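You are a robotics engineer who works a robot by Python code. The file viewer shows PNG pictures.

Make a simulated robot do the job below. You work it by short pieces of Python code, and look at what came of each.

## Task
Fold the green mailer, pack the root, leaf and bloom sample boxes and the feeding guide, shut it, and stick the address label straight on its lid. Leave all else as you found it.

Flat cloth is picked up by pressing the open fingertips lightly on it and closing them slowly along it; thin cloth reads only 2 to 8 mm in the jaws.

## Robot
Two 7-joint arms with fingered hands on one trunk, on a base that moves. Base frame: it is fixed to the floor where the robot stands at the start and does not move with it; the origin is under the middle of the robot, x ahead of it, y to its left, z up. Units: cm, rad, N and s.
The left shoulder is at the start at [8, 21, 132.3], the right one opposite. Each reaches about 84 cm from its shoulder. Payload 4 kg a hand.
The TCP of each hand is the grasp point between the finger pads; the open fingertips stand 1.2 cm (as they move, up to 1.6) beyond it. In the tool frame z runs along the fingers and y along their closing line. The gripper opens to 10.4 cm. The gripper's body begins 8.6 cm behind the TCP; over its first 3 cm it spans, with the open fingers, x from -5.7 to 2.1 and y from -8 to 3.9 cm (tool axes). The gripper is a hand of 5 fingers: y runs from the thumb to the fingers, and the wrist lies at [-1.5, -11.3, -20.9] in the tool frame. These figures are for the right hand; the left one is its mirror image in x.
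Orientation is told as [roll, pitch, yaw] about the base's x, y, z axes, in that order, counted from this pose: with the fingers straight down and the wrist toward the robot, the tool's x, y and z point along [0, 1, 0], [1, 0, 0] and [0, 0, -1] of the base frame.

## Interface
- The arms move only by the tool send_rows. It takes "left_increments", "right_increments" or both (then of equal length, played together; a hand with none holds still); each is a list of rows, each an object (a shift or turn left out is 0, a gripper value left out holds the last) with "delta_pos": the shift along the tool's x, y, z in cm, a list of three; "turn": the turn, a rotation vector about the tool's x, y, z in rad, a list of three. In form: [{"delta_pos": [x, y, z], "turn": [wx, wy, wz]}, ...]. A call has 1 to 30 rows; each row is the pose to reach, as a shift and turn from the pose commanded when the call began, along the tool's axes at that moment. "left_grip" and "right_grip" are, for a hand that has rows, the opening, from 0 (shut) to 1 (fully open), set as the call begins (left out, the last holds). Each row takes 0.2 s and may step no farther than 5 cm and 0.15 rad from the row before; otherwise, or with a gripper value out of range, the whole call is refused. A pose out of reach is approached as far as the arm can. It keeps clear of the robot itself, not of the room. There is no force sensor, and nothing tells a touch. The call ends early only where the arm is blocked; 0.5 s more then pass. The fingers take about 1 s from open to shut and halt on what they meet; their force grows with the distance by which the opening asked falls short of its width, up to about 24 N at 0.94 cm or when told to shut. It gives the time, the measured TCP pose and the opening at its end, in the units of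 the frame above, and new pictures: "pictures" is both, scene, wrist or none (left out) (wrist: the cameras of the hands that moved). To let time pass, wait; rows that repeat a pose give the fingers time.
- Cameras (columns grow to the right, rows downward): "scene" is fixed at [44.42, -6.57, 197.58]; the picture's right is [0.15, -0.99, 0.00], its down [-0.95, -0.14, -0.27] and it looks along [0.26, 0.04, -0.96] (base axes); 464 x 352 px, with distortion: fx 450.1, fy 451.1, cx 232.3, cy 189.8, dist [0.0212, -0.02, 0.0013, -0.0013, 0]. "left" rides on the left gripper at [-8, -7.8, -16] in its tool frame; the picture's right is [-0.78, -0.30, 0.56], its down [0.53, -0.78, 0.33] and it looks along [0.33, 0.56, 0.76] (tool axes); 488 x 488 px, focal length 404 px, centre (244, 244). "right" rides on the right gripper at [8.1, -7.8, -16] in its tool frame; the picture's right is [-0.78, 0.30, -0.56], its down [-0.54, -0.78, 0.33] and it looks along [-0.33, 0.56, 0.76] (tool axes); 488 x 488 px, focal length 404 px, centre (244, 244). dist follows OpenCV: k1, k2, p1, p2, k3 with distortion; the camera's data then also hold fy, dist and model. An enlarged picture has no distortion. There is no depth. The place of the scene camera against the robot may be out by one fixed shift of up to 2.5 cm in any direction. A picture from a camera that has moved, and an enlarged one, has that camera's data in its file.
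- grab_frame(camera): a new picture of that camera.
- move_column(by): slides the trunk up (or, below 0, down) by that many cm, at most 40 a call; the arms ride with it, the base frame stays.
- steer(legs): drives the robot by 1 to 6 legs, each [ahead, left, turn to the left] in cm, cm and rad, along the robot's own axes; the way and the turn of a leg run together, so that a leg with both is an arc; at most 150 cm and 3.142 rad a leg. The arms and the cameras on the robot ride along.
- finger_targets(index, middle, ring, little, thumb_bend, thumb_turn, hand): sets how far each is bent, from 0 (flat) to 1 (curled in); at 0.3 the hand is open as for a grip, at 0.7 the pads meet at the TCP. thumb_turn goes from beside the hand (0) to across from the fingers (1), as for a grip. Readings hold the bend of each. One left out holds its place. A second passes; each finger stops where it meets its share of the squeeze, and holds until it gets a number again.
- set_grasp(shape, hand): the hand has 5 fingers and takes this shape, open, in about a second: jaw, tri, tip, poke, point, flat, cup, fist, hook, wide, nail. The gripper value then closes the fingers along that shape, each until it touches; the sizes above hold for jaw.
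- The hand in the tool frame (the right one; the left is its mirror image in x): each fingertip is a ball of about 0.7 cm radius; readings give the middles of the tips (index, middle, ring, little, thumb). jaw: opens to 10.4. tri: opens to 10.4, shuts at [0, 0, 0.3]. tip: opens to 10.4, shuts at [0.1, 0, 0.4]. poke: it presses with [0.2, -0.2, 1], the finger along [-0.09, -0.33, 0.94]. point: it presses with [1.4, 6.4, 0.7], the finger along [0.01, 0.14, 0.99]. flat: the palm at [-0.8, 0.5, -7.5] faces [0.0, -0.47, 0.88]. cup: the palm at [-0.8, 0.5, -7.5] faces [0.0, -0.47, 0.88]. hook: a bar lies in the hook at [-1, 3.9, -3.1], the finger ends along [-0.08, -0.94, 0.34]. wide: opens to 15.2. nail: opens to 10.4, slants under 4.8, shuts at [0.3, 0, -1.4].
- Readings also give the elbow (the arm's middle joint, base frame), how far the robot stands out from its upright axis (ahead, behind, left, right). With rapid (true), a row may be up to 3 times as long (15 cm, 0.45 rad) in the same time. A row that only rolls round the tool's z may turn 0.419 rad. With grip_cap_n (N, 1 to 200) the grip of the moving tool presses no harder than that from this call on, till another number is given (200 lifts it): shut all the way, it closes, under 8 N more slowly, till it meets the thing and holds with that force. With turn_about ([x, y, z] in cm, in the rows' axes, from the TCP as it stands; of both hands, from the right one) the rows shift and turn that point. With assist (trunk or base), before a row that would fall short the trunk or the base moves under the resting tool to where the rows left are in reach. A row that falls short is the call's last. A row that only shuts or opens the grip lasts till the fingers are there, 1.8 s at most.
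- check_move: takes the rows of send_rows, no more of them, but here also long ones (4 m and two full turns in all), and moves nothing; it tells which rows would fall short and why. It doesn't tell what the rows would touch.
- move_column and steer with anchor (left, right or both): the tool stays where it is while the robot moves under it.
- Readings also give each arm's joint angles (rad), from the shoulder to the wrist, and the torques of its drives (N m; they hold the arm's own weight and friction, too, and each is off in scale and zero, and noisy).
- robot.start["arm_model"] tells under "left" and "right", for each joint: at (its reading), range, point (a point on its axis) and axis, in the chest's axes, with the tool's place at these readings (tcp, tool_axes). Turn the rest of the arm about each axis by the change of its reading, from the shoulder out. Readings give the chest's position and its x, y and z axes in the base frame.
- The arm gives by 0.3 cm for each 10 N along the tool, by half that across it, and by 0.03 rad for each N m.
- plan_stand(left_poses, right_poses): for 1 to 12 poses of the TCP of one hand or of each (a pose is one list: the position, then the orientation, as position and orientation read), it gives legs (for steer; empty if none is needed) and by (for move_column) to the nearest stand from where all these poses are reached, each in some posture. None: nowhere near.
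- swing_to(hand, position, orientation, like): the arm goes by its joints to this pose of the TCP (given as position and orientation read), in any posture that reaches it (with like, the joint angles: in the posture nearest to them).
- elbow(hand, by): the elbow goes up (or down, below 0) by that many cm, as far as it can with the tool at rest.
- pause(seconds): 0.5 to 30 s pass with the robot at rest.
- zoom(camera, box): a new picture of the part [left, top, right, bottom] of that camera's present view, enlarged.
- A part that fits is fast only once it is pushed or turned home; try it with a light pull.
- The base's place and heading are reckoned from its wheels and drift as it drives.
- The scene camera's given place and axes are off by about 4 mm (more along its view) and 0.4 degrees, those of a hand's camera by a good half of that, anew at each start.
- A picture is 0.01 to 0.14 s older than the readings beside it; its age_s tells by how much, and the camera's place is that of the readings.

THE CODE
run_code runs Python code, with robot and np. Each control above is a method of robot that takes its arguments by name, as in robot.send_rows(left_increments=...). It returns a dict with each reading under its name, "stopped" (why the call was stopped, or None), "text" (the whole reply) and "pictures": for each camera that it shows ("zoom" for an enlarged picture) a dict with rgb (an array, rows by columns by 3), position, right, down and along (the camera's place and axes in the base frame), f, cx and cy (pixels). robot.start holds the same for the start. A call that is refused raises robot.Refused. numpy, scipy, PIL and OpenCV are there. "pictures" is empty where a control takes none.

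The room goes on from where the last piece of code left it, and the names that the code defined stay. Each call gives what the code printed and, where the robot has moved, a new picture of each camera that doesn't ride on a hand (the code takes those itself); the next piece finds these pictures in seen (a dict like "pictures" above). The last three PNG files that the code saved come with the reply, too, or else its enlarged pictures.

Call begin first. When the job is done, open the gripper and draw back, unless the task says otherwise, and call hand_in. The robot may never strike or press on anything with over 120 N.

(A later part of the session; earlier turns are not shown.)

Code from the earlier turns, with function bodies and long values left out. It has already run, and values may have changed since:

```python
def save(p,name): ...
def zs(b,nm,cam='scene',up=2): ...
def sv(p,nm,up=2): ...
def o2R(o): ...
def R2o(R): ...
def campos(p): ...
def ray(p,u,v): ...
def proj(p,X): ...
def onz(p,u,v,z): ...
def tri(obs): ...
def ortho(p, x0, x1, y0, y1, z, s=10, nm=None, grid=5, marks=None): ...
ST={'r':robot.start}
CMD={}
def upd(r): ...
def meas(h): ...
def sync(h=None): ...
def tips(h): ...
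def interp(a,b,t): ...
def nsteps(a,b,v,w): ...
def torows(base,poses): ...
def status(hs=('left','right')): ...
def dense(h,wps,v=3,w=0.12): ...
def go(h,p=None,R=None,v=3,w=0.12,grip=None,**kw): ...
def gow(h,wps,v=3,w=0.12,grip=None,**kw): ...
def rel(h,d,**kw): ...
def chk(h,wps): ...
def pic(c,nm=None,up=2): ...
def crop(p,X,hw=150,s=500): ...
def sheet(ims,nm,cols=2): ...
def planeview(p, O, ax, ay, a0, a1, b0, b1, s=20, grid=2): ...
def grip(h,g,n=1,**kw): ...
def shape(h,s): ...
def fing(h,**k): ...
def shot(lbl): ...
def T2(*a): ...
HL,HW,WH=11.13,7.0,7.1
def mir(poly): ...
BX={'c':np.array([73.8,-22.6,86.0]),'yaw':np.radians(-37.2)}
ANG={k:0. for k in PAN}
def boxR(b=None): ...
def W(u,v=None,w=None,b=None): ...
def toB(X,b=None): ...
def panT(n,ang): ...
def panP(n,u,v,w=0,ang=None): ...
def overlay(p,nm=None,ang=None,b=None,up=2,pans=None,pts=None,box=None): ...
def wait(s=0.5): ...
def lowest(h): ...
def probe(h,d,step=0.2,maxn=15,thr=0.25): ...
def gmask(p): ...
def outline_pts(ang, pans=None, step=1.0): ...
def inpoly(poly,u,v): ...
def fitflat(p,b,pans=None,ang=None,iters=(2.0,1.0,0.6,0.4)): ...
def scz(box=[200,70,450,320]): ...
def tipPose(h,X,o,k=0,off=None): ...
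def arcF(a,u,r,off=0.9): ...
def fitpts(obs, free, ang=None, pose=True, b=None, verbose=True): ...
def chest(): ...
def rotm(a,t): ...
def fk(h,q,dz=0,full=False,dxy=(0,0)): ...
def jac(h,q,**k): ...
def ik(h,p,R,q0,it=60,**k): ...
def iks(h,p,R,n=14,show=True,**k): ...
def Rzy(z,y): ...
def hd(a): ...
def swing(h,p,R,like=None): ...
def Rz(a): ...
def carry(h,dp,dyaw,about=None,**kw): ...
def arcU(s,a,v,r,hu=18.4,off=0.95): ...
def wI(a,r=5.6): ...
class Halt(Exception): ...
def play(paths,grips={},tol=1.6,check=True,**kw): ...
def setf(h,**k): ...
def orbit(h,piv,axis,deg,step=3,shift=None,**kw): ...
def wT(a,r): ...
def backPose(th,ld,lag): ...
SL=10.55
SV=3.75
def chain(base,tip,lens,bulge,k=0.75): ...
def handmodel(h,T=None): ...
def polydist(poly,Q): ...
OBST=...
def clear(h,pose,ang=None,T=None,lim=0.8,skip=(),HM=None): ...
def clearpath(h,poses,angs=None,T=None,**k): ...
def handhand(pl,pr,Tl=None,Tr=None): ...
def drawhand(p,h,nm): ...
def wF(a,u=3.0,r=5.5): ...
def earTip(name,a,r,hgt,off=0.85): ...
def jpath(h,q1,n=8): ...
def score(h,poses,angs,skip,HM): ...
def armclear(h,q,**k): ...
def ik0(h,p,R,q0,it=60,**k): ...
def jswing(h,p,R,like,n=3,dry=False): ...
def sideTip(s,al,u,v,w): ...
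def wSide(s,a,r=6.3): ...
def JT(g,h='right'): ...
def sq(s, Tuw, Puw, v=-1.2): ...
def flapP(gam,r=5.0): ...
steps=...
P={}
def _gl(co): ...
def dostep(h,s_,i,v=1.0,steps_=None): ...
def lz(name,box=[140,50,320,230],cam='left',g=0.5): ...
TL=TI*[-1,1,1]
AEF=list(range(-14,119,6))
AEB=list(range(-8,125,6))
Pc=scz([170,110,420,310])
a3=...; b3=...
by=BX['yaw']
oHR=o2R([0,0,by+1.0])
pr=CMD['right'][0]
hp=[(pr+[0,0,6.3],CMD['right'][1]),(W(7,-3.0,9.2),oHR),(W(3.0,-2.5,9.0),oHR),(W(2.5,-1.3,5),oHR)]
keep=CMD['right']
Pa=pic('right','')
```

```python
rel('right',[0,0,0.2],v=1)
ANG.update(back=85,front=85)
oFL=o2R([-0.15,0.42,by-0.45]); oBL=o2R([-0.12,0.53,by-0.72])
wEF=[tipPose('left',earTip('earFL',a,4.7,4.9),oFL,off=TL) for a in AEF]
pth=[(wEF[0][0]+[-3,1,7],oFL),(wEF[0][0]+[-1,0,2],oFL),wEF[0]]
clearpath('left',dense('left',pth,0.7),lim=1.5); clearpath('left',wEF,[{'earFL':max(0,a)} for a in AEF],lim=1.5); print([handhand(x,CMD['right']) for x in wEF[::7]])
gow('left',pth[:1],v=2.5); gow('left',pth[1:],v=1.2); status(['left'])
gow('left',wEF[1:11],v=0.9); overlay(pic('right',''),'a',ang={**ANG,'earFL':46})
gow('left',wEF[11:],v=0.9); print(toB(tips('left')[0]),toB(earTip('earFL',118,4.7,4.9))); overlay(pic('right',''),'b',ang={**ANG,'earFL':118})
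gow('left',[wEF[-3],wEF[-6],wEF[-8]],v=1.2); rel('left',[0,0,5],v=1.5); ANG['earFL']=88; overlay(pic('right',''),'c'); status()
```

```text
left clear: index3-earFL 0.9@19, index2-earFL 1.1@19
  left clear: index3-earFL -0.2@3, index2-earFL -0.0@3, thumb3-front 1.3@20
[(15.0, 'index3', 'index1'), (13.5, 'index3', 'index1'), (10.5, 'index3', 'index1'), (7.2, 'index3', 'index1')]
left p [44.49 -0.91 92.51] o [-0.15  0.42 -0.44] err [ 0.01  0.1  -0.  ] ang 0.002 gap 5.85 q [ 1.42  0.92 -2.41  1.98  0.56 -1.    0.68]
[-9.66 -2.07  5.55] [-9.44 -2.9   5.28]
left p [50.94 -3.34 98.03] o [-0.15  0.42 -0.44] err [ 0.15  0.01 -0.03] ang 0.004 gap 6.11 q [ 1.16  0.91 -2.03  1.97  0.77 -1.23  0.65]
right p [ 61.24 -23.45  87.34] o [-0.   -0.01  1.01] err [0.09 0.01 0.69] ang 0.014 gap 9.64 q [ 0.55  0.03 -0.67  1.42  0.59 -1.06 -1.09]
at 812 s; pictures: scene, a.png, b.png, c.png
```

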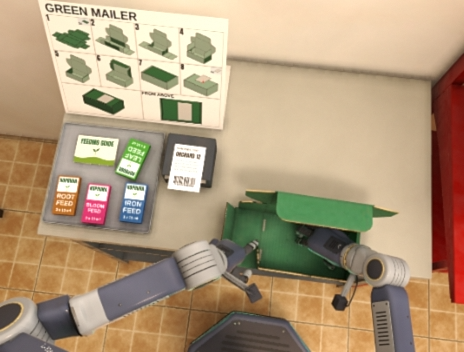

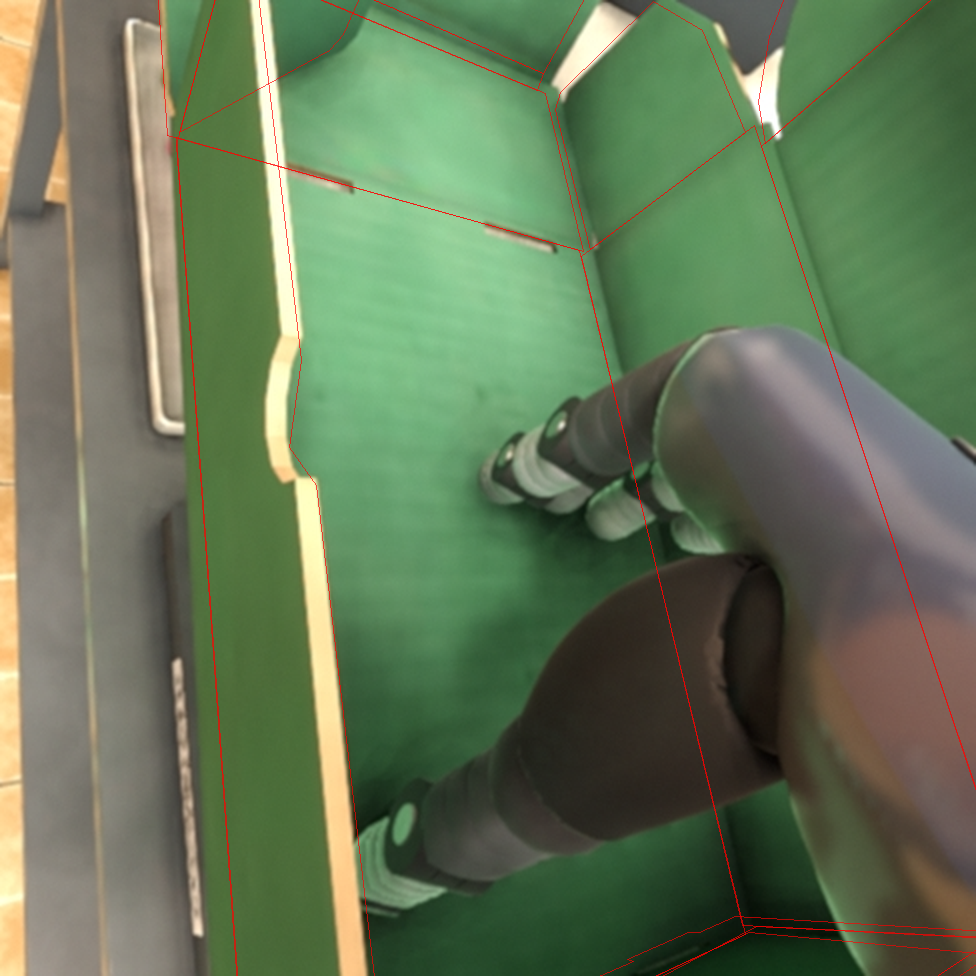

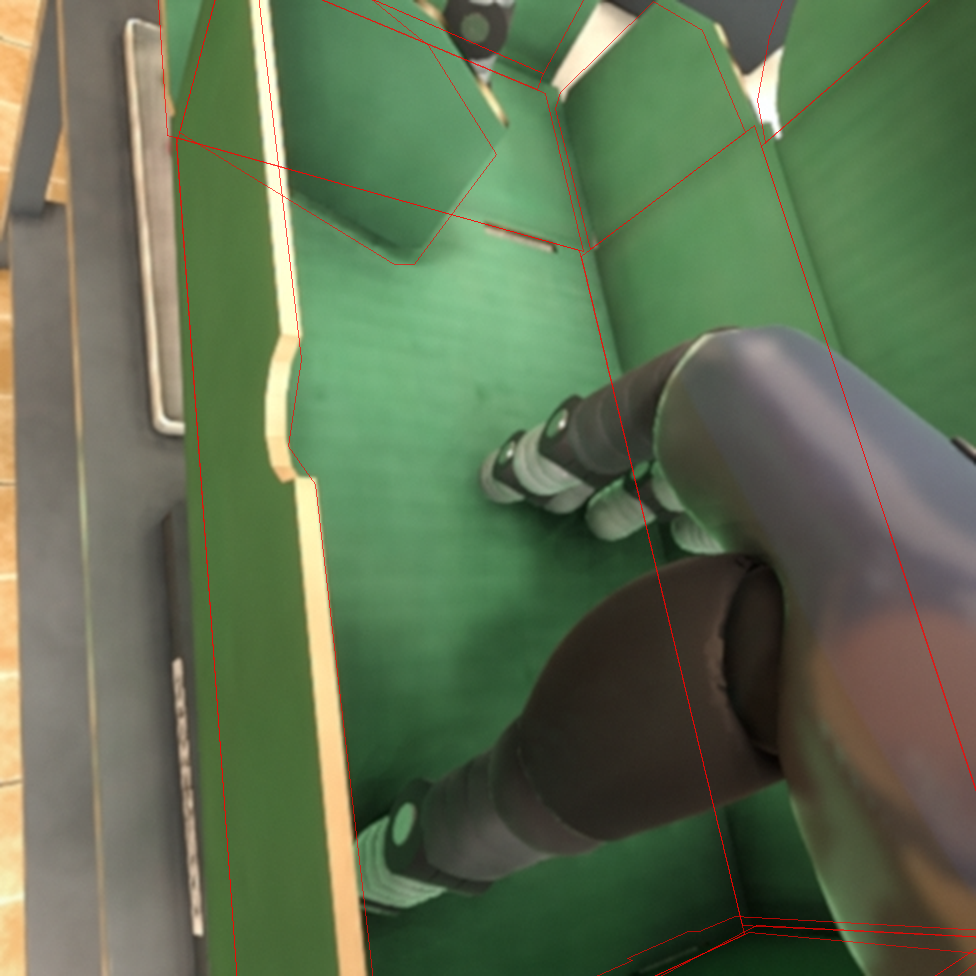

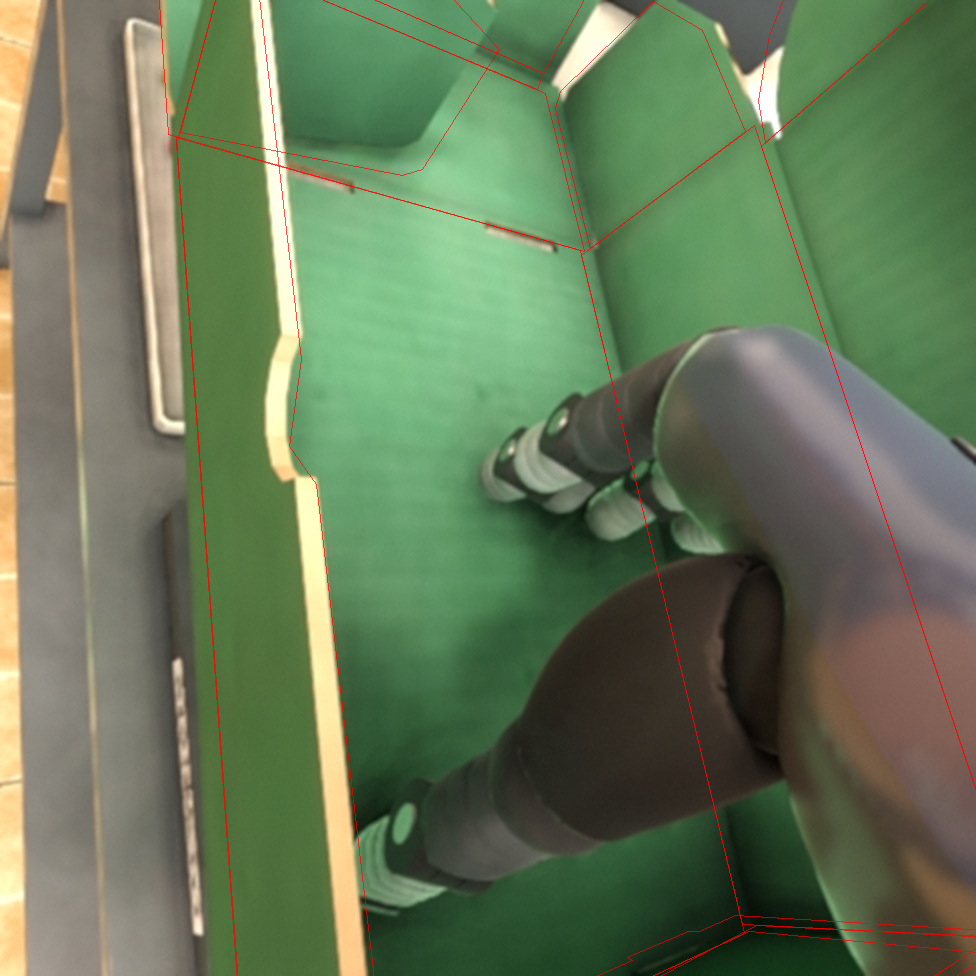

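```python
ANG.update(earFL=80,back=84.5); TL=np.array(ST['r']['left_fingertips'][0]); print(TL)
As=[-8,10,30,60,90,122]; HMl=handmodel('left'); res=[]
for ro in [-0.25,-0.12,0,0.12]:
  for pi in [0.4,0.47,0.53,0.6]:
    for ya in [-0.3,-0.5,-0.72]:
        o=o2R([ro,pi,by+ya])
        sB=score('left',[tipPose('left',earTip('earBL',a,5.1,4.8,np.interp(a,[0,50],[1.15,0.85])),o,off=TL) for a in As],[{'earBL':max(0,a)} for a in As],[('index3','earBL'),('index2','earBL')],HMl)
        res.append((ro,pi,ya,sB))
print(sorted(res,key=lambda r:-r[3])[:10])
wEB=[tipPose('left',earTip('earBL',a,5.1,4.8,np.interp(a,[0,50],[1.15,0.85])),oBL,off=TL) for a in AEB]
clearpath('left',wEB,[{'earBL':max(0,a)} for a in AEB],lim=2.0)
pth=[(wEB[0][0]+[-6,3,7],oBL),(wEB[0][0]+[-1,2.8,5],oBL),(wEB[0][0]+[0,1.6,1.8],oBL),wEB[0]]
clearpath('left',dense('left',pth,0.6),lim=2.0); print(chk('left',pth+wEB[1::2]))
```

```text
[-1.21  9.98 -2.67]
[(-0.12, 0.53, -0.72, 1.0), (0, 0.53, -0.72, 1.0), (-0.12, 0.6, -0.72, 0.9), (-0.25, 0.6, -0.72, 0.8), (0.12, 0.53, -0.72, 0.7), (-0.25, 0.6, -0.3, 0.6), (-0.12, 0.47, -0.72, 0.6), (-0.12, 0.6, -0.5, 0.6), (0, 0.47, -0.72, 0.6), (-0.25, 0.53, -0.72, 0.5)]
  left clear: index2-earBL -0.2@2, index3-earBL -0.2@2, middle1-innerL 1.0@0, middle2-innerL 1.0@0, little1-dispenser 1.3@0, thumb3-earFL 1.3@21, palm-dustL 1.4@0, palm-dispenser 1.5@0, thumb3-innerL 1.5@1, index1-earBL 1.6@0, ring1-innerL 1.6@14, ring2-innerL 1.6@14, index1-dustL 1.8@0, thumb2-innerL 1.9@0
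  left clear: index3-earBL 0.4@39, index2-earBL 0.4@39, little1-label 0.7@34, little2-label 0.8@34, middle1-innerL 1.0@39, middle2-innerL 1.0@39, little1-dispenser 1.3@38, palm-dustL 1.4@39, thumb3-innerL 1.5@37, palm-dispenser 1.5@39, index1-earBL 1.6@39, index1-dustL 1.8@39, ring1-label 1.9@33, thumb2-innerL 1.9@39
every row is in reach
left fingertips at the last pose, as now bent (base frame): [[65.1, -11.7, 91.4], [60.1, -4.2, 98.7], [61.1, -3.1, 99.1], [61.9, -2.4, 99.4], [58.8, -9.2, 95.1]]
at 812 s; pictures: scene
```

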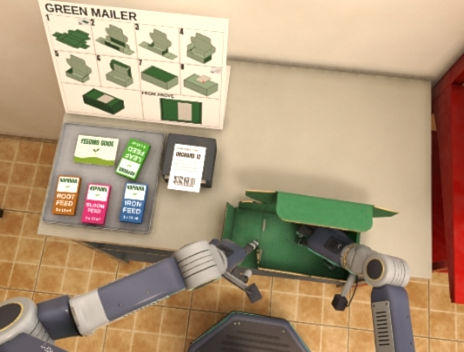

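```python
for zz in (92,94,96,98):
    print(zz,[np.round(onz(Pc,x/2,y/2,zz)[:2],1).tolist() for x,y in [(123,291),(11,277),(149,131),(38,120),(166,276),(184,103)]])
pth=[(wEB[0][0]+[-6,1,7],oBL),(wEB[0][0]+[-1.5,1.8,5.5],oBL),(wEB[0][0]+[-0.1,1.0,2.2],oBL),wEB[0]]
clearpath('left',dense('left',pth,0.6),lim=2.0)
```

```text
92 [[70.6, 6.9], [70.4, 14.6], [82.3, 7.0], [82.0, 14.8], [72.0, 4.1], [84.8, 4.9]]
94 [[70.1, 6.6], [69.9, 14.2], [81.6, 6.7], [81.3, 14.4], [71.5, 3.9], [84.0, 4.7]]
96 [[69.5, 6.4], [69.4, 13.9], [80.9, 6.5], [80.5, 14.1], [71.0, 3.8], [83.2, 4.5]]
98 [[69.0, 6.2], [68.9, 13.5], [80.1, 6.3], [79.8, 13.7], [70.4, 3.6], [82.4, 4.3]]
  left clear: index3-earBL 0.4@38, index2-earBL 0.4@38, middle1-innerL 1.0@38, middle2-innerL 1.0@38, little1-dispenser 1.3@38, little1-label 1.4@33, little2-label 1.4@33, palm-dustL 1.4@38, index2-dustL 1.5@25, palm-dispenser 1.5@38, index3-dustL 1.6@24, thumb3-innerL 1.6@38, index1-earBL 1.6@38, index1-dustL 1.7@27, thumb2-innerL 1.9@38
at 812 s; pictures: none, as the robot has not moved
```

```python
OBST['label']=([69.3,6.3,92],[75,15.5,97.5]); OBST['dispenser']=([72,4.0,86],[87,16.5,97])
for o_,r0 in (([-0.12,0.55,by-0.72],5.1),([-0.12,0.55,by-0.8],4.8),([0,0.55,by-0.85],4.8),([0.05,0.53,by-0.8],4.8),([0.05,0.53,by-0.95],4.9)):
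    o=o2R(o_); print(o_,r0)
    wEB=[tipPose('left',earTip('earBL',a,np.interp(a,[0,40],[r0,5.1]),4.8,np.interp(a,[0,50],[1.15,0.85])),o,off=TL) for a in AEB]
    clearpath('left',wEB,[{'earBL':max(0,a)} for a in AEB],lim=1.5)
    pth=[(wEB[0][0]+[-6,1,7.5],o),(wEB[0][0]+[-1.5,1.5,6],o),(wEB[0][0]+[-0.1,0.6,2.2],o),wEB[0]]
    clearpath('left',dense('left',pth,0.6),lim=1.5)
```

```text
[-0.12, 0.55, np.float64(-0.7115156825484555)] 5.1
  left clear: index2-earBL -0.2@2, index3-earBL -0.2@2, little1-dispenser 0.5@0, middle1-innerL 1.1@0, middle2-innerL 1.1@0, palm-dispenser 1.2@0, palm-dustL 1.3@0, thumb3-earFL 1.4@21
  left clear: index3-earBL 0.4@36, index2-earBL 0.4@36, little1-dispenser 0.5@36, index2-dustL 1.1@24, index3-dustL 1.1@24, middle1-innerL 1.1@36, middle2-innerL 1.1@36, index1-dustL 1.2@27, palm-dispenser 1.2@36, palm-dustL 1.3@36, little1-label 1.4@33, little2-label 1.4@33
[-0.12, 0.55, np.float64(-0.7915156825484556)] 4.8
  left clear: index2-earBL -0.2@2, index3-earBL -0.2@2, little1-dispenser 0.3@0, palm-dustL 1.1@0, little2-dispenser 1.1@0, middle1-innerL 1.2@0, middle2-innerL 1.2@0, palm-dispenser 1.3@2, thumb3-innerL 1.4@2, thumb3-earFL 1.4@22, index1-dustL 1.5@0, little2-label 1.5@0, little3-label 1.5@0
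  left clear: little1-dispenser 0.3@37, index3-earBL 0.4@37, index2-earBL 0.4@37, index2-dustL 0.8@25, index3-dustL 0.9@25, index1-dustL 1.0@28, little2-dispenser 1.1@36, palm-dustL 1.1@37, middle1-innerL 1.2@37, middle2-innerL 1.2@37, palm-dispenser 1.4@37, little2-label 1.5@35, little3-label 1.5@36
[0, 0.55, np.float64(-0.8415156825484555)] 4.8
  left clear: index2-earBL -0.3@2, index3-earBL -0.3@2, little1-dispenser 0.6@0, little2-dispenser 0.7@0, palm-dustL 0.8@0, thumb3-innerL 0.9@2, index1-dustL 1.2@0, thumb3-earFL 1.2@22, index1-earBL 1.4@0, middle1-innerL 1.4@0, middle2-innerL 1.4@0
  left clear: index2-earBL 0.3@38, index3-earBL 0.4@37, little1-dispenser 0.6@38, index2-dustL 0.7@27, little2-dispenser 0.7@37, index3-dustL 0.8@26, index1-dustL 0.8@29, palm-dustL 0.8@38, thumb3-innerL 1.1@38, index1-earBL 1.4@38, middle1-innerL 1.4@38, middle2-innerL 1.4@38
[0.05, 0.53, np.float64(-0.7915156825484556)] 4.8
  left clear: index2-earBL -0.3@2, index3-earBL -0.3@2, palm-dustL 0.7@0, thumb3-earFL 0.9@22, little1-dispenser 1.0@0, thumb3-innerL 1.0@2, index1-dustL 1.1@0, little2-dispenser 1.2@0, index1-earBL 1.3@0, middle1-innerL 1.3@0, middle2-innerL 1.3@0
  left clear: index2-earBL 0.2@38, index3-earBL 0.3@37, index2-dustL 0.7@27, palm-dustL 0.7@38, index3-dustL 0.8@26, index1-dustL 0.8@29, little1-dispenser 1.0@38, little2-dispenser 1.2@37, thumb3-innerL 1.2@38, index1-earBL 1.3@38, middle1-innerL 1.3@38, middle2-innerL 1.3@38
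[0.05, 0.53, np.float64(-0.9415156825484555)] 4.9
  left clear: index2-earBL -0.2@2, index3-earBL -0.2@2, little1-dispenser 0.1@0, little2-dispenser 0.1@0, thumb3-innerL 0.2@1, palm-dustL 1.0@0, thumb2-innerL 1.2@0, ring1-dispenser 1.2@0, ring2-dispenser 1.2@0, little2-label 1.3@2, little3-label 1.3@2, little3-dispenser 1.4@0, middle1-innerL 1.4@9, middle2-innerL 1.4@9, thumb3-earFL 1.4@22, index1-earBL 1.5@0, index1-dustL 1.5@0, ring2-label 1.5@1, ring3-label 1.5@1, little1-dustL 1.5@22
  left clear: little1-dispenser 0.1@39, little2-dispenser 0.1@39, index2-earBL 0.3@40, thumb3-innerL 0.3@40, index3-earBL 0.4@40, index2-dustL 0.9@28, index3-dustL 0.9@28, index1-dustL 1.0@31, palm-dustL 1.0@40, ring1-dispenser 1.1@37, ring2-dispenser 1.1@37, thumb2-innerL 1.2@40, little3-dispenser 1.4@40, ring2-label 1.5@39, ring3-label 1.5@39, index1-earBL 1.5@40
at 812 s; pictures: none, as the robot has not moved
```

```python
oBL=o2R([-0.06,0.54,by-0.70])
wEB=[tipPose('left',earTip('earBL',a,np.interp(a,[0,40],[5.0,5.1]),4.8,np.interp(a,[0,50],[1.15,0.85])),oBL,off=TL) for a in AEB]
clearpath('left',wEB,[{'earBL':max(0,a)} for a in AEB],lim=1.5)
pth=[(wEB[0][0]+[-6,1,7.5],oBL),(wEB[0][0]+[-1.5,1.7,6],oBL),(wEB[0][0]+[-0.1,0.9,2.4],oBL),wEB[0]]
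clearpath('left',dense('left',pth,0.6),lim=1.5)
gow('left',pth[:1],v=2); gow('left',pth[1:3],v=1)
overlay(pic('right',''),'a'); overlay(pic('left',''),'b'); overlay(scz([150,110,400,310]),'c'); status()
```

```text
left clear: index2-earBL -0.3@2, index3-earBL -0.3@2, middle1-innerL 0.9@0, middle2-innerL 0.9@0, palm-dustL 1.0@0, little1-dispenser 1.0@0, thumb3-earFL 1.2@21, index1-dustL 1.4@0, index1-earBL 1.5@0
  left clear: index2-earBL 0.3@37, index3-earBL 0.4@36, middle1-innerL 0.9@37, middle2-innerL 0.9@37, palm-dustL 1.0@37, little1-dispenser 1.0@37, index2-dustL 1.1@24, index3-dustL 1.1@24, index1-dustL 1.2@28, index1-earBL 1.5@37
left p [64.61  2.81 95.98] o [-0.06  0.54 -0.69] err [ 0.14 -0.07  0.05] ang 0.003 gap 6.11 q [ 0.77  1.07 -1.74  1.36  1.15 -1.22  0.04]
right p [ 61.24 -23.45  87.34] o [-0.   -0.01  1.01] err [0.09 0.01 0.69] ang 0.014 gap 9.64 q [ 0.55  0.02 -0.67  1.42  0.59 -1.06 -1.09]
at 816 s; pictures: scene, a.png, b.png, c.png
```

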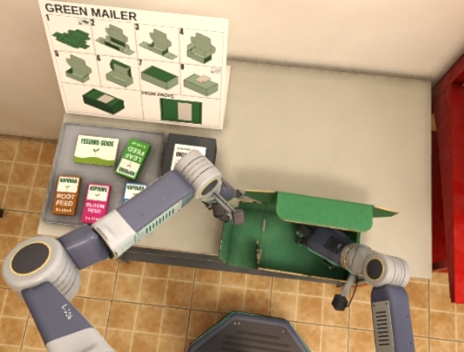

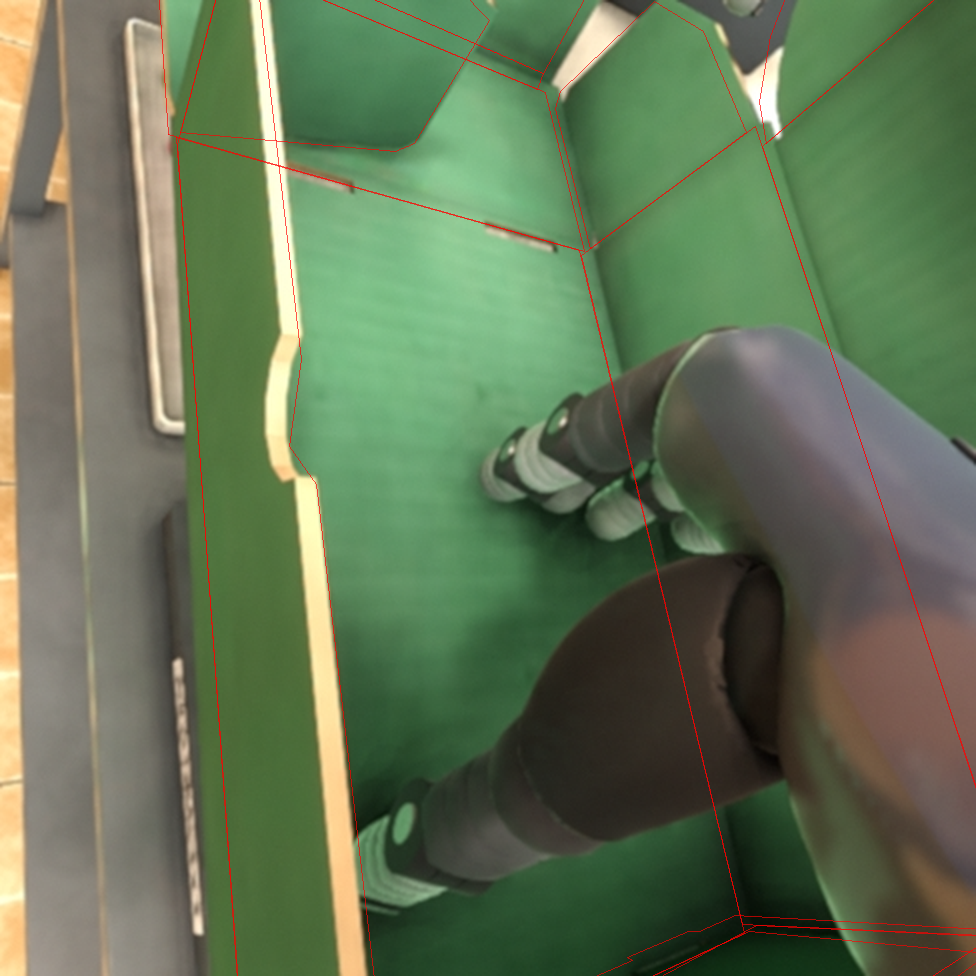

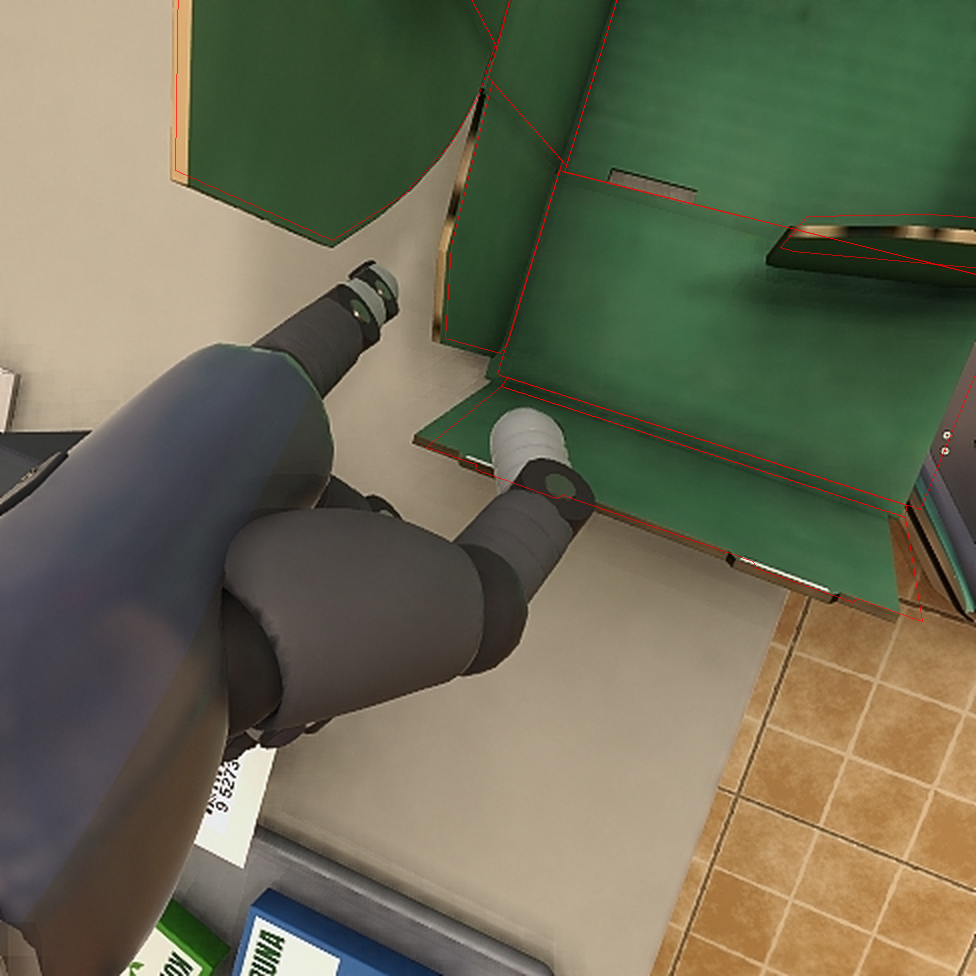

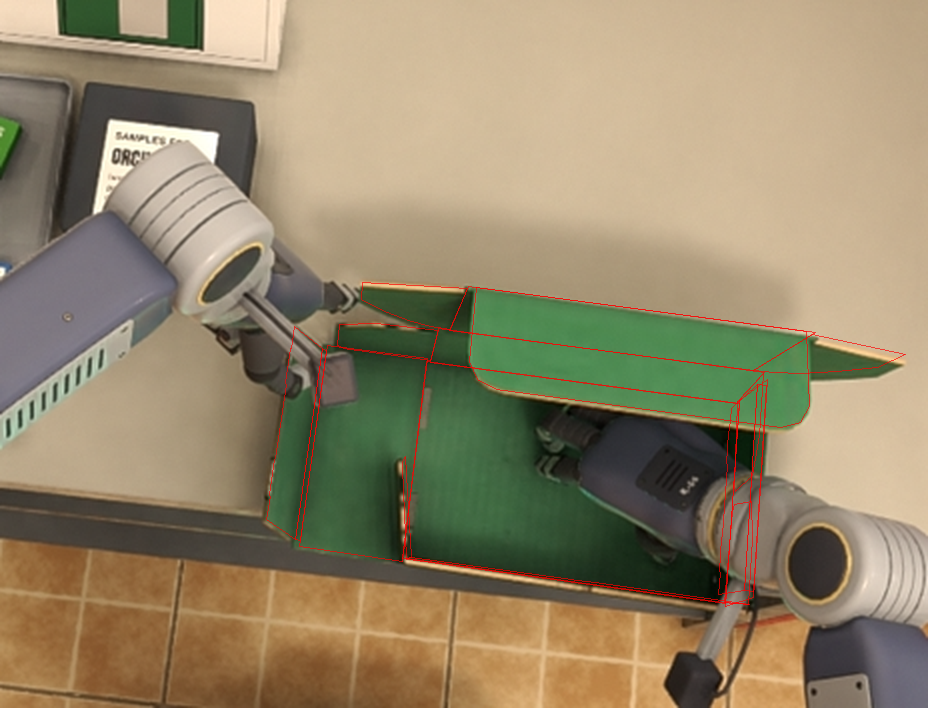

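```python
Pl=P['left']; print(T2((Pl,244,868),(Pc,11,277)))
gow('left',pth[3:],v=0.7)
gow('left',wEB[1:12],v=0.8); overlay(pic('left',''),'a',ang={**ANG,'earBL':58})
gow('left',wEB[12:],v=0.8); print(toB(tips('left')[0])); overlay(pic('right',''),'b',ang={**ANG,'earBL':122})
gow('left',[wEB[-3],wEB[-6],wEB[-9]],v=1.2); rel('left',[-1,1,4.5],v=1.5); ANG['earBL']=90; overlay(pic('left',''),'c'); status()
```

```text
(array([70.48, 14.41, 92.76]), [0.24, 0.24])
[-9.5   3.19  5.22]
left p [57.19  0.09 98.69] o [-0.06  0.54 -0.69] err [ 0.14 -0.1   0.02] ang 0.003 gap 5.83 q [ 0.89  1.06 -1.83  1.71  1.05 -1.29  0.27]
right p [ 61.24 -23.45  87.34] o [-0.   -0.01  1.01] err [0.09 0.01 0.69] ang 0.012 gap 9.63 q [ 0.55  0.02 -0.67  1.42  0.59 -1.06 -1.09]
at 826 s; pictures: scene, a.png, b.png, c.png
```

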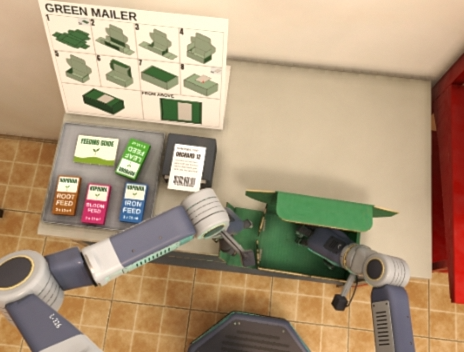

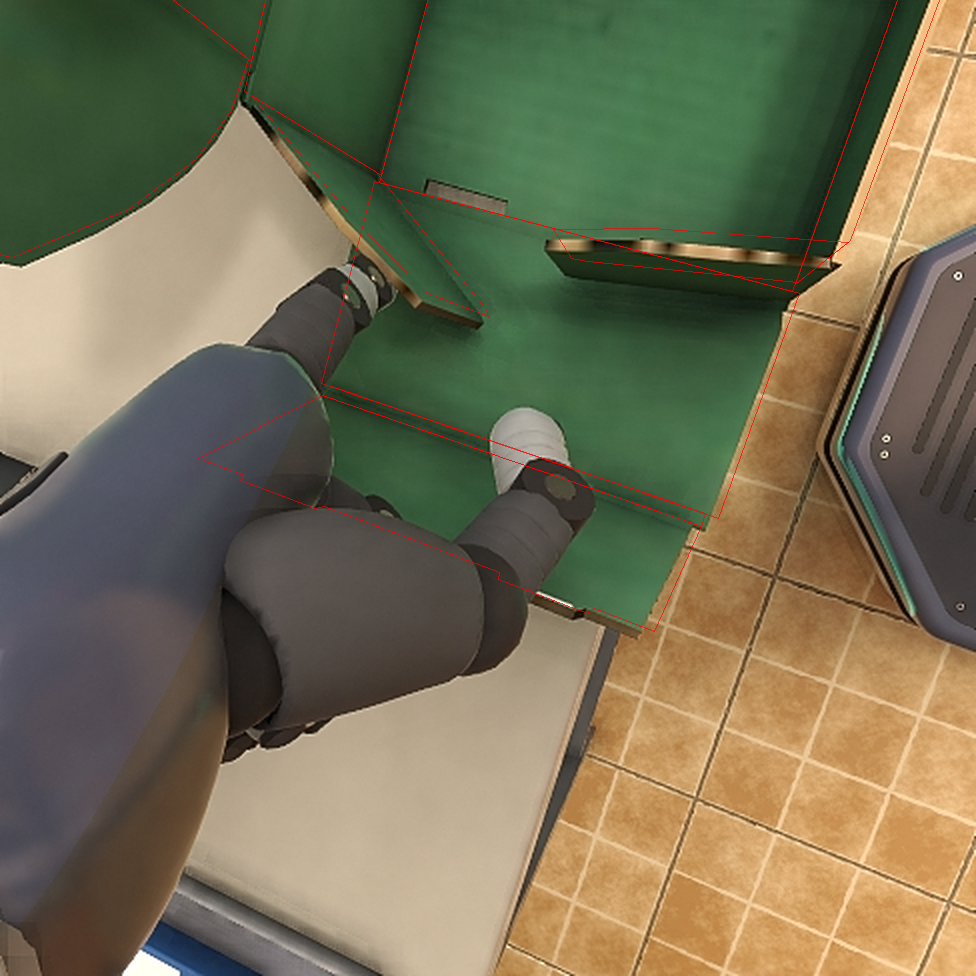

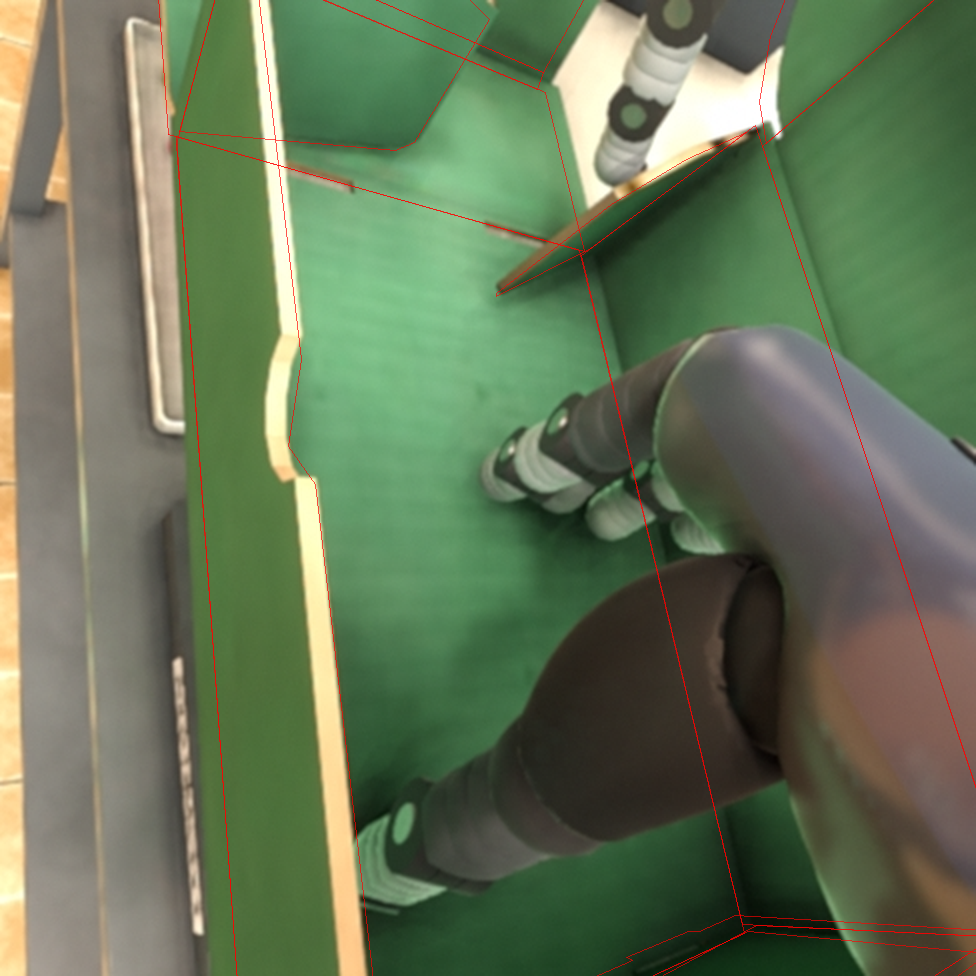

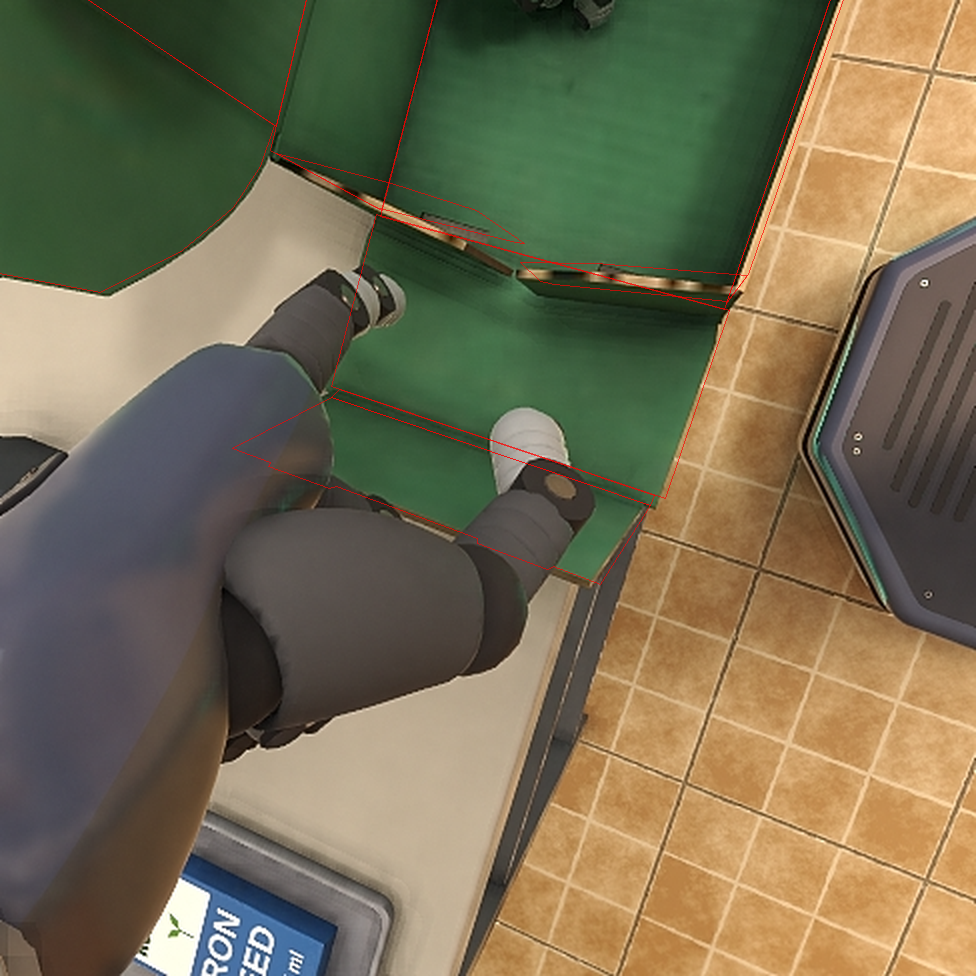

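```python
ANG.update(earBL=80,earFL=80); OBST['table']=([57.6,-52.3,82],[114,46,86.0]); OBST['label']=([70.0,6.4,91.5],[75,15,95])
BX['c']=BX['c']+[0.1,0.1,0]
print(ST['r']['left_fingertips'][0]); TL=np.array(ST['r']['left_fingertips'][0])
def wSideL(a,r=6.3):
    v=np.interp(a,[0,22,60,92],[-5.9,-5.9,-3.0,-1.5]); pit=np.interp(a,[0,22,90],[-0.62,-0.62,-0.25]); yaw=-np.interp(a,[0,22,90],[0.2,0.2,0.75])
    return tipPose('left',arcU(-1,a,v,r,hu=HL,off=0.9),[0,pit,by+yaw],off=TL)
AS=list(range(-8,93,5)); wS=[wSideL(a) for a in AS]
pre=[(CMD['left'][0]+[-9,2,2],CMD['left'][1]),(wS[0][0]+[-5,3,12],wS[0][1]),(wS[0][0]+[-5,1,0],wS[0][1]),wS[0]]
clearpath('left',dense('left',pre,0.7),lim=1.5); clearpath('left',wS,[{'sideL':max(0,a)} for a in AS],lim=1.5)
print(chk('left',pre+wS[1::2])); print(wS[0][0]); print([handhand(x,CMD['right']) for x in wS[::5]])
```

```text
[-1.05, 9.57, -2.48]
  left clear: index3-sideL 0.4@57, index2-sideL 0.4@57, index3-table 0.4@57, index3-spineL 0.8@57, index2-spineL 0.8@57, index2-innerL 1.4@57, index3-innerL 1.4@57
  left clear: index3-earFL -0.5@20, index2-sideL -0.4@2, index3-sideL -0.4@2, index2-spineL -0.1@7, index3-spineL -0.1@7, index2-earFL 0.2@20, index3-table 0.4@0, index2-innerL 0.4@8, index3-innerL 0.5@7, index1-sideL 0.5@10, index1-spineL 0.7@10, index1-innerL 1.0@10
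every row is in reach
left fingertips at the last pose, as now bent (base frame): [[60.9, -8.6, 92.4], [53.9, 0.3, 91.9], [54.6, 1.5, 92.3], [55.1, 2.4, 92.8], [54.3, -5.9, 90.4]]
[50.45 -1.42 76.8 ]
[(15.5, 'index3', 'index3'), (15.5, 'index3', 'index2'), (14.1, 'index3', 'index2'), (11.9, 'index3', 'index1'), (9.2, 'index3', 'middle1')]
at 826 s; pictures: scene
```

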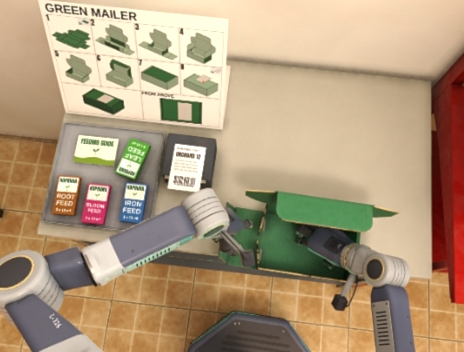

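```python
gow('left',pre[:3],v=2.5); status(['left']); gow('left',wS[:1],v=1); gow('left',wS[1:13],v=0.8,w=0.06)
overlay(pic('right',''),'a',ang={**ANG,'sideL':52},pans=['sideL','innerL','spineL','earFL','earBL'])
gow('left',wS[13:],v=0.6,w=0.06); print(toB(tips('left')[0]),ST['r']['left_fingertips'][0])
overlay(pic('left',''),'b',ang={**ANG,'sideL':90},pans=['sideL','innerL','spineL']); pic('right','c'); status()
```

```text
left p [45.58 -0.37 76.49] o [-0.   -0.62 -0.19] err [ 0.13  0.05 -0.31] ang 0.003 gap 5.83 q [-0.74 -0.45 -0.1   0.81  0.76  1.02 -0.29]
[-12.09  -1.29   6.05] [-1.12, 9.49, -2.27]
left p [55.46 -2.17 87.65] o [-0.   -0.25 -0.73] err [ 0.21  0.26 -0.06] ang 0.009 gap 5.7 q [-1.5  -0.79  0.64  1.6   0.75 -0.09 -0.23]
right p [ 61.21 -23.63  87.32] o [-0.01 -0.01  1.01] err [ 0.06 -0.17  0.67] ang 0.010 gap 9.61 q [ 0.55  0.03 -0.67  1.42  0.59 -1.06 -1.08]
at 841 s; pictures: scene, a.png, b.png, c.png
```

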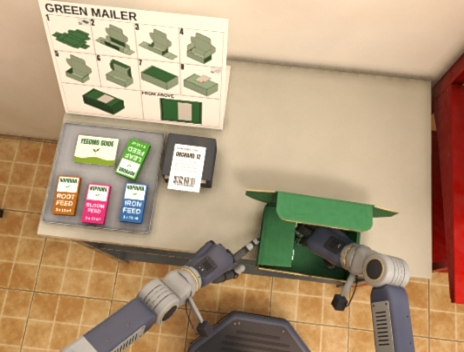

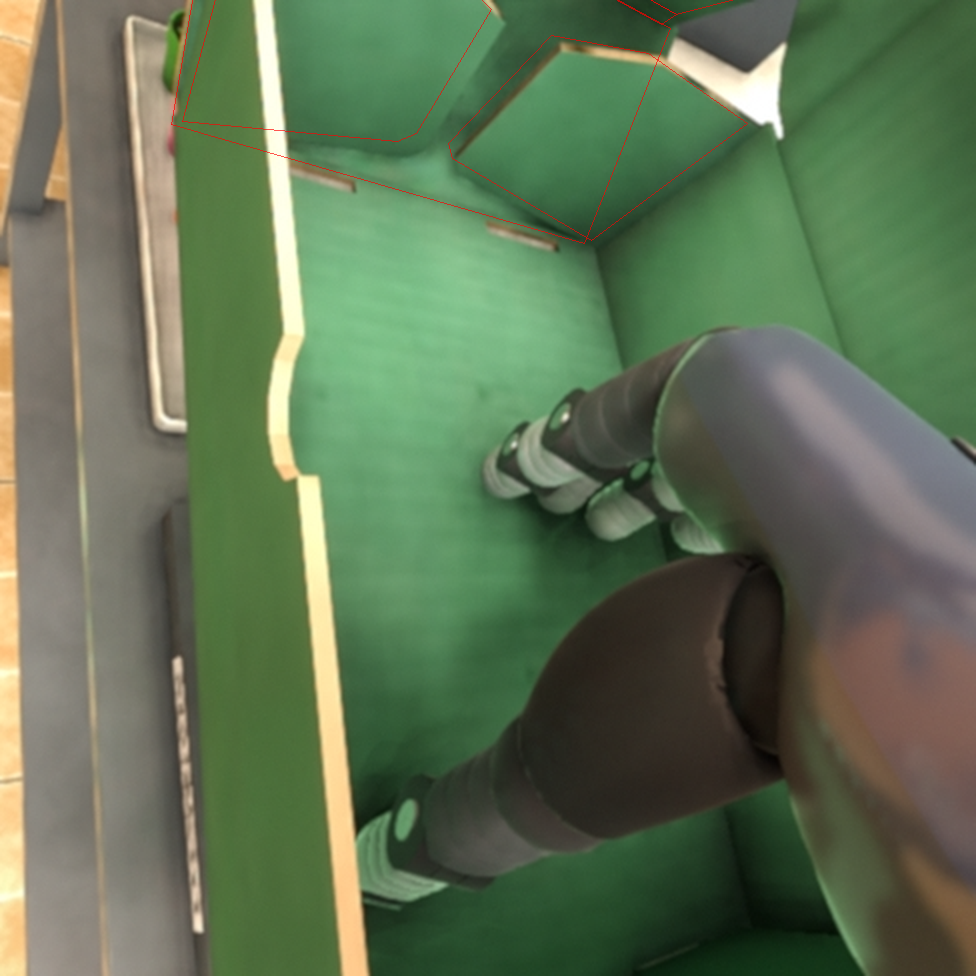

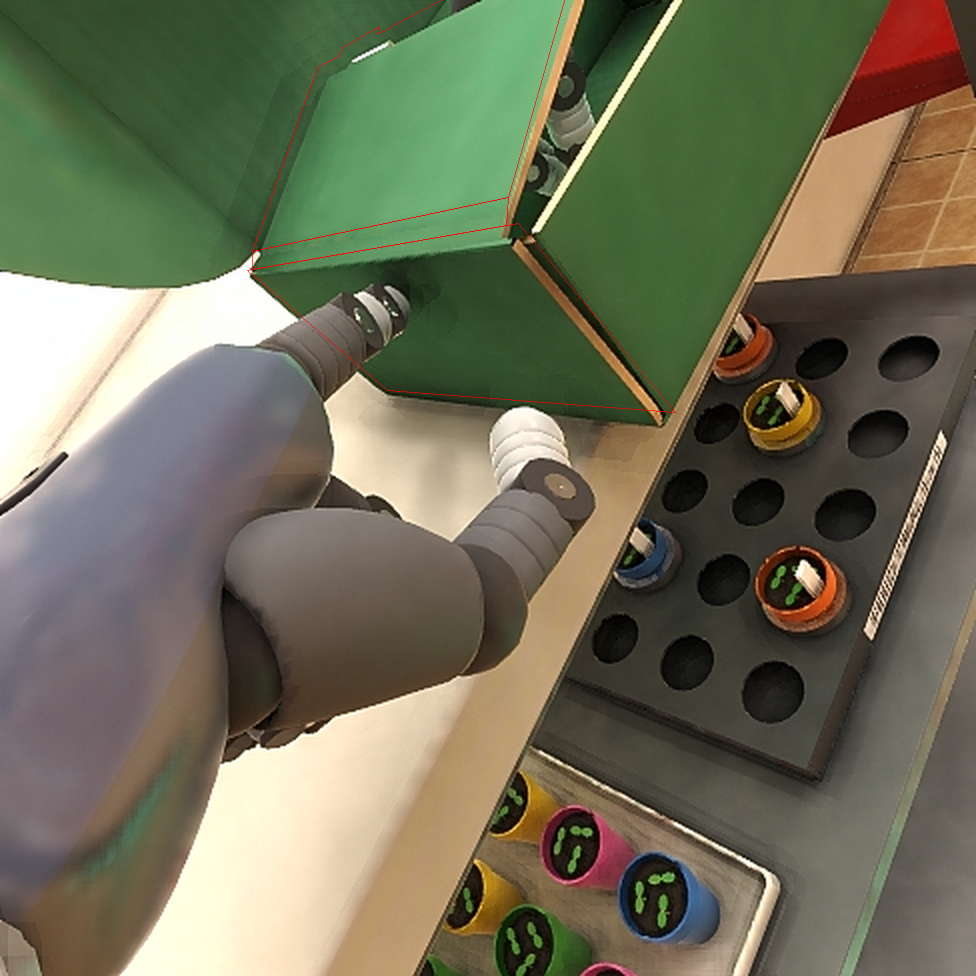

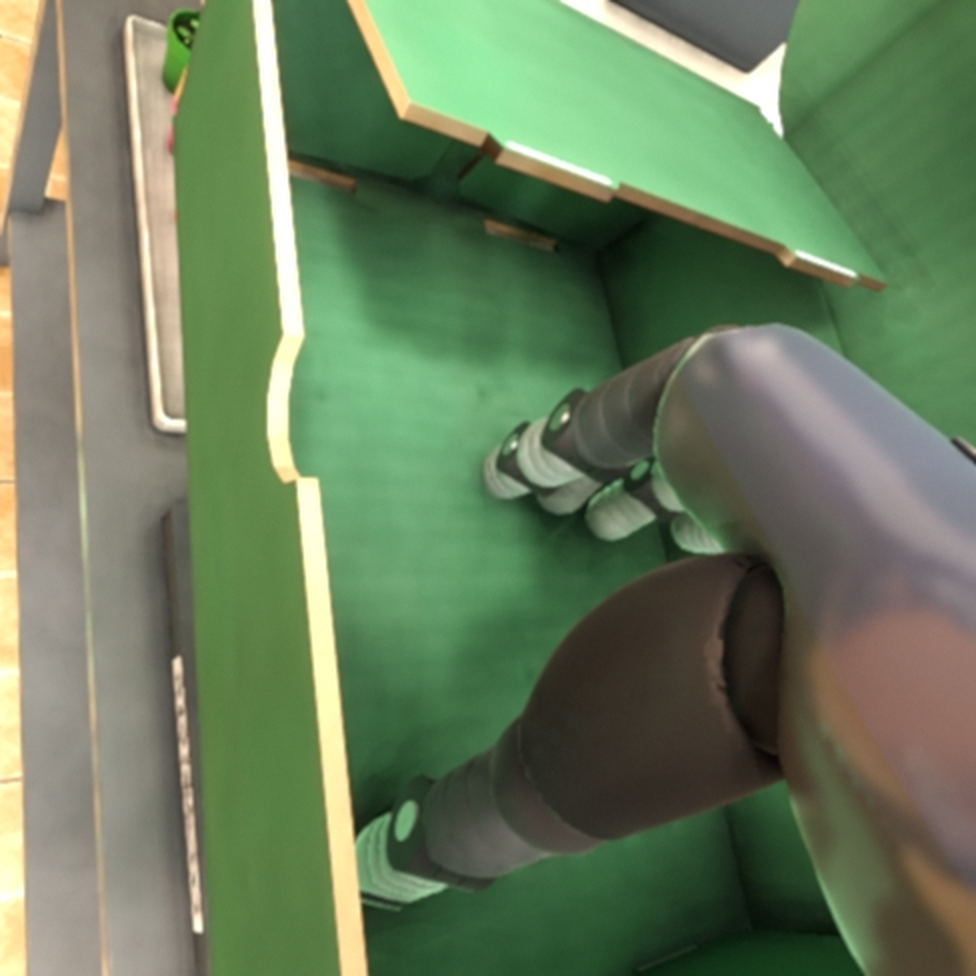

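```python
gow('left',[wSideL(75),wSideL(55)],v=1); rel('left',[-6,3,6],v=2)
ANG.update(sideL=62,spineL=76,innerL=6,earFL=85,earBL=85)
shape('left','jaw'); grip('left',0.80,grip_cap_n=24); wait(0.5); print(ST['r']['left_fingertips'])
stepsL=[(T_,P_,{k[:-1]+'L':v for k,v in A_.items()}) for T_,P_,A_ in steps]
SQ=[sq(-1,T_,P_) for T_,P_,A_ in stepsL]
for (ps,g_),(T_,P_,A_) in zip(SQ,stepsL):
    q,e,m=ik0('left',ps[0],ps[1],[0.6,0.4,-0.7,1.2,1.0,-1.5,-1.5])
    print(np.round(ps[0],1),round(g_,2),handhand(ps,CMD['right'],Tl=JT(g_,'left')),{k:v for k,v in clear('left',ps,{**ANG,**A_},T=JT(g_,'left'),lim=1.5).items() if k[1] not in('sideL','innerL','spineL','earFL','earBL')},np.round(q,2),round(e,2),round(m,2),armclear('left',q))
status(); overlay(pic('left',''),'a')
```

```text
[[-0.63, 4.84, 0.38], [1.12, 4.96, 0.37], [2.66, 4.92, -0.01], [4.24, 4.96, -1.52], [0.05, -5.0, 0.24]]
[61.2 -7.2 96.3] 0.8 (8.5, 'middle3', 'palm') {} [ 0.64  0.32 -0.54  1.03  1.46 -1.65 -1.86] 0.0 0.36 {}
[61.2 -8.  94.1] 0.82 (7.2, 'middle3', 'palm') {} [ 0.58  0.34 -0.52  0.89  1.51 -1.63 -1.97] 0.0 0.38 {'dispenser': 5.3, 'label': 4.9}
[61.2 -9.9 94. ] 0.69 (5.4, 'middle3', 'palm') {} [ 0.58  0.3  -0.59  1.05  1.41 -1.53 -1.84] 0.0 0.48 {}
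[ 61.3 -11.9  93.4] 0.54 (2.9, 'middle2', 'palm') {} [ 0.55  0.27 -0.67  1.2   1.23 -1.41 -1.66] 0.0 0.59 {}
[ 61.3 -12.   92.5] 0.51 (2.1, 'middle2', 'index1') {} [ 0.51  0.28 -0.73  1.27  1.05 -1.37 -1.5 ] 0.0 0.64 {}
[ 61.3 -11.9  91.7] 0.47 (1.7, 'middle1', 'palm') {} [ 0.47  0.3  -0.78  1.3   0.91 -1.35 -1.38] 0.0 0.66 {}
[ 61.3 -11.6  90.7] 0.39 (1.5, 'middle1', 'index1') {} [ 0.42  0.33 -0.82  1.3   0.79 -1.34 -1.27] 0.0 0.67 {}
[ 61.2 -11.   89.8] 0.29 (1.8, 'middle1', 'index1') {} [ 0.4   0.34 -0.84  1.29  0.73 -1.33 -1.23] 0.0 0.68 {}
[ 61.2 -10.5  89.2] 0.19 (2.4, 'ring1', 'middle1') {} [ 0.41  0.33 -0.83  1.27  0.74 -1.32 -1.26] 0.0 0.69 {}
[ 61.2 -10.   88.8] 0.09 (3.1, 'ring1', 'middle1') {('middle3', 'base'): 1.5} [ 0.42  0.33 -0.83  1.26  0.74 -1.32 -1.28] 0.0 0.69 {}
left p [46.89  1.97 90.4 ] o [ 0.   -0.44 -0.46] err [ 0.22  0.06 -0.07] ang 0.005 gap 8.32 q [-0.92 -0.95  0.21  1.71  0.72  0.34 -0.37]
right p [ 61.19 -23.65  87.34] o [-0.   -0.01  1.01] err [ 0.04 -0.19  0.69] ang 0.012 gap 9.64 q [ 0.55  0.03 -0.67  1.42  0.59 -1.06 -1.08]
at 847 s; pictures: scene, a.png
```

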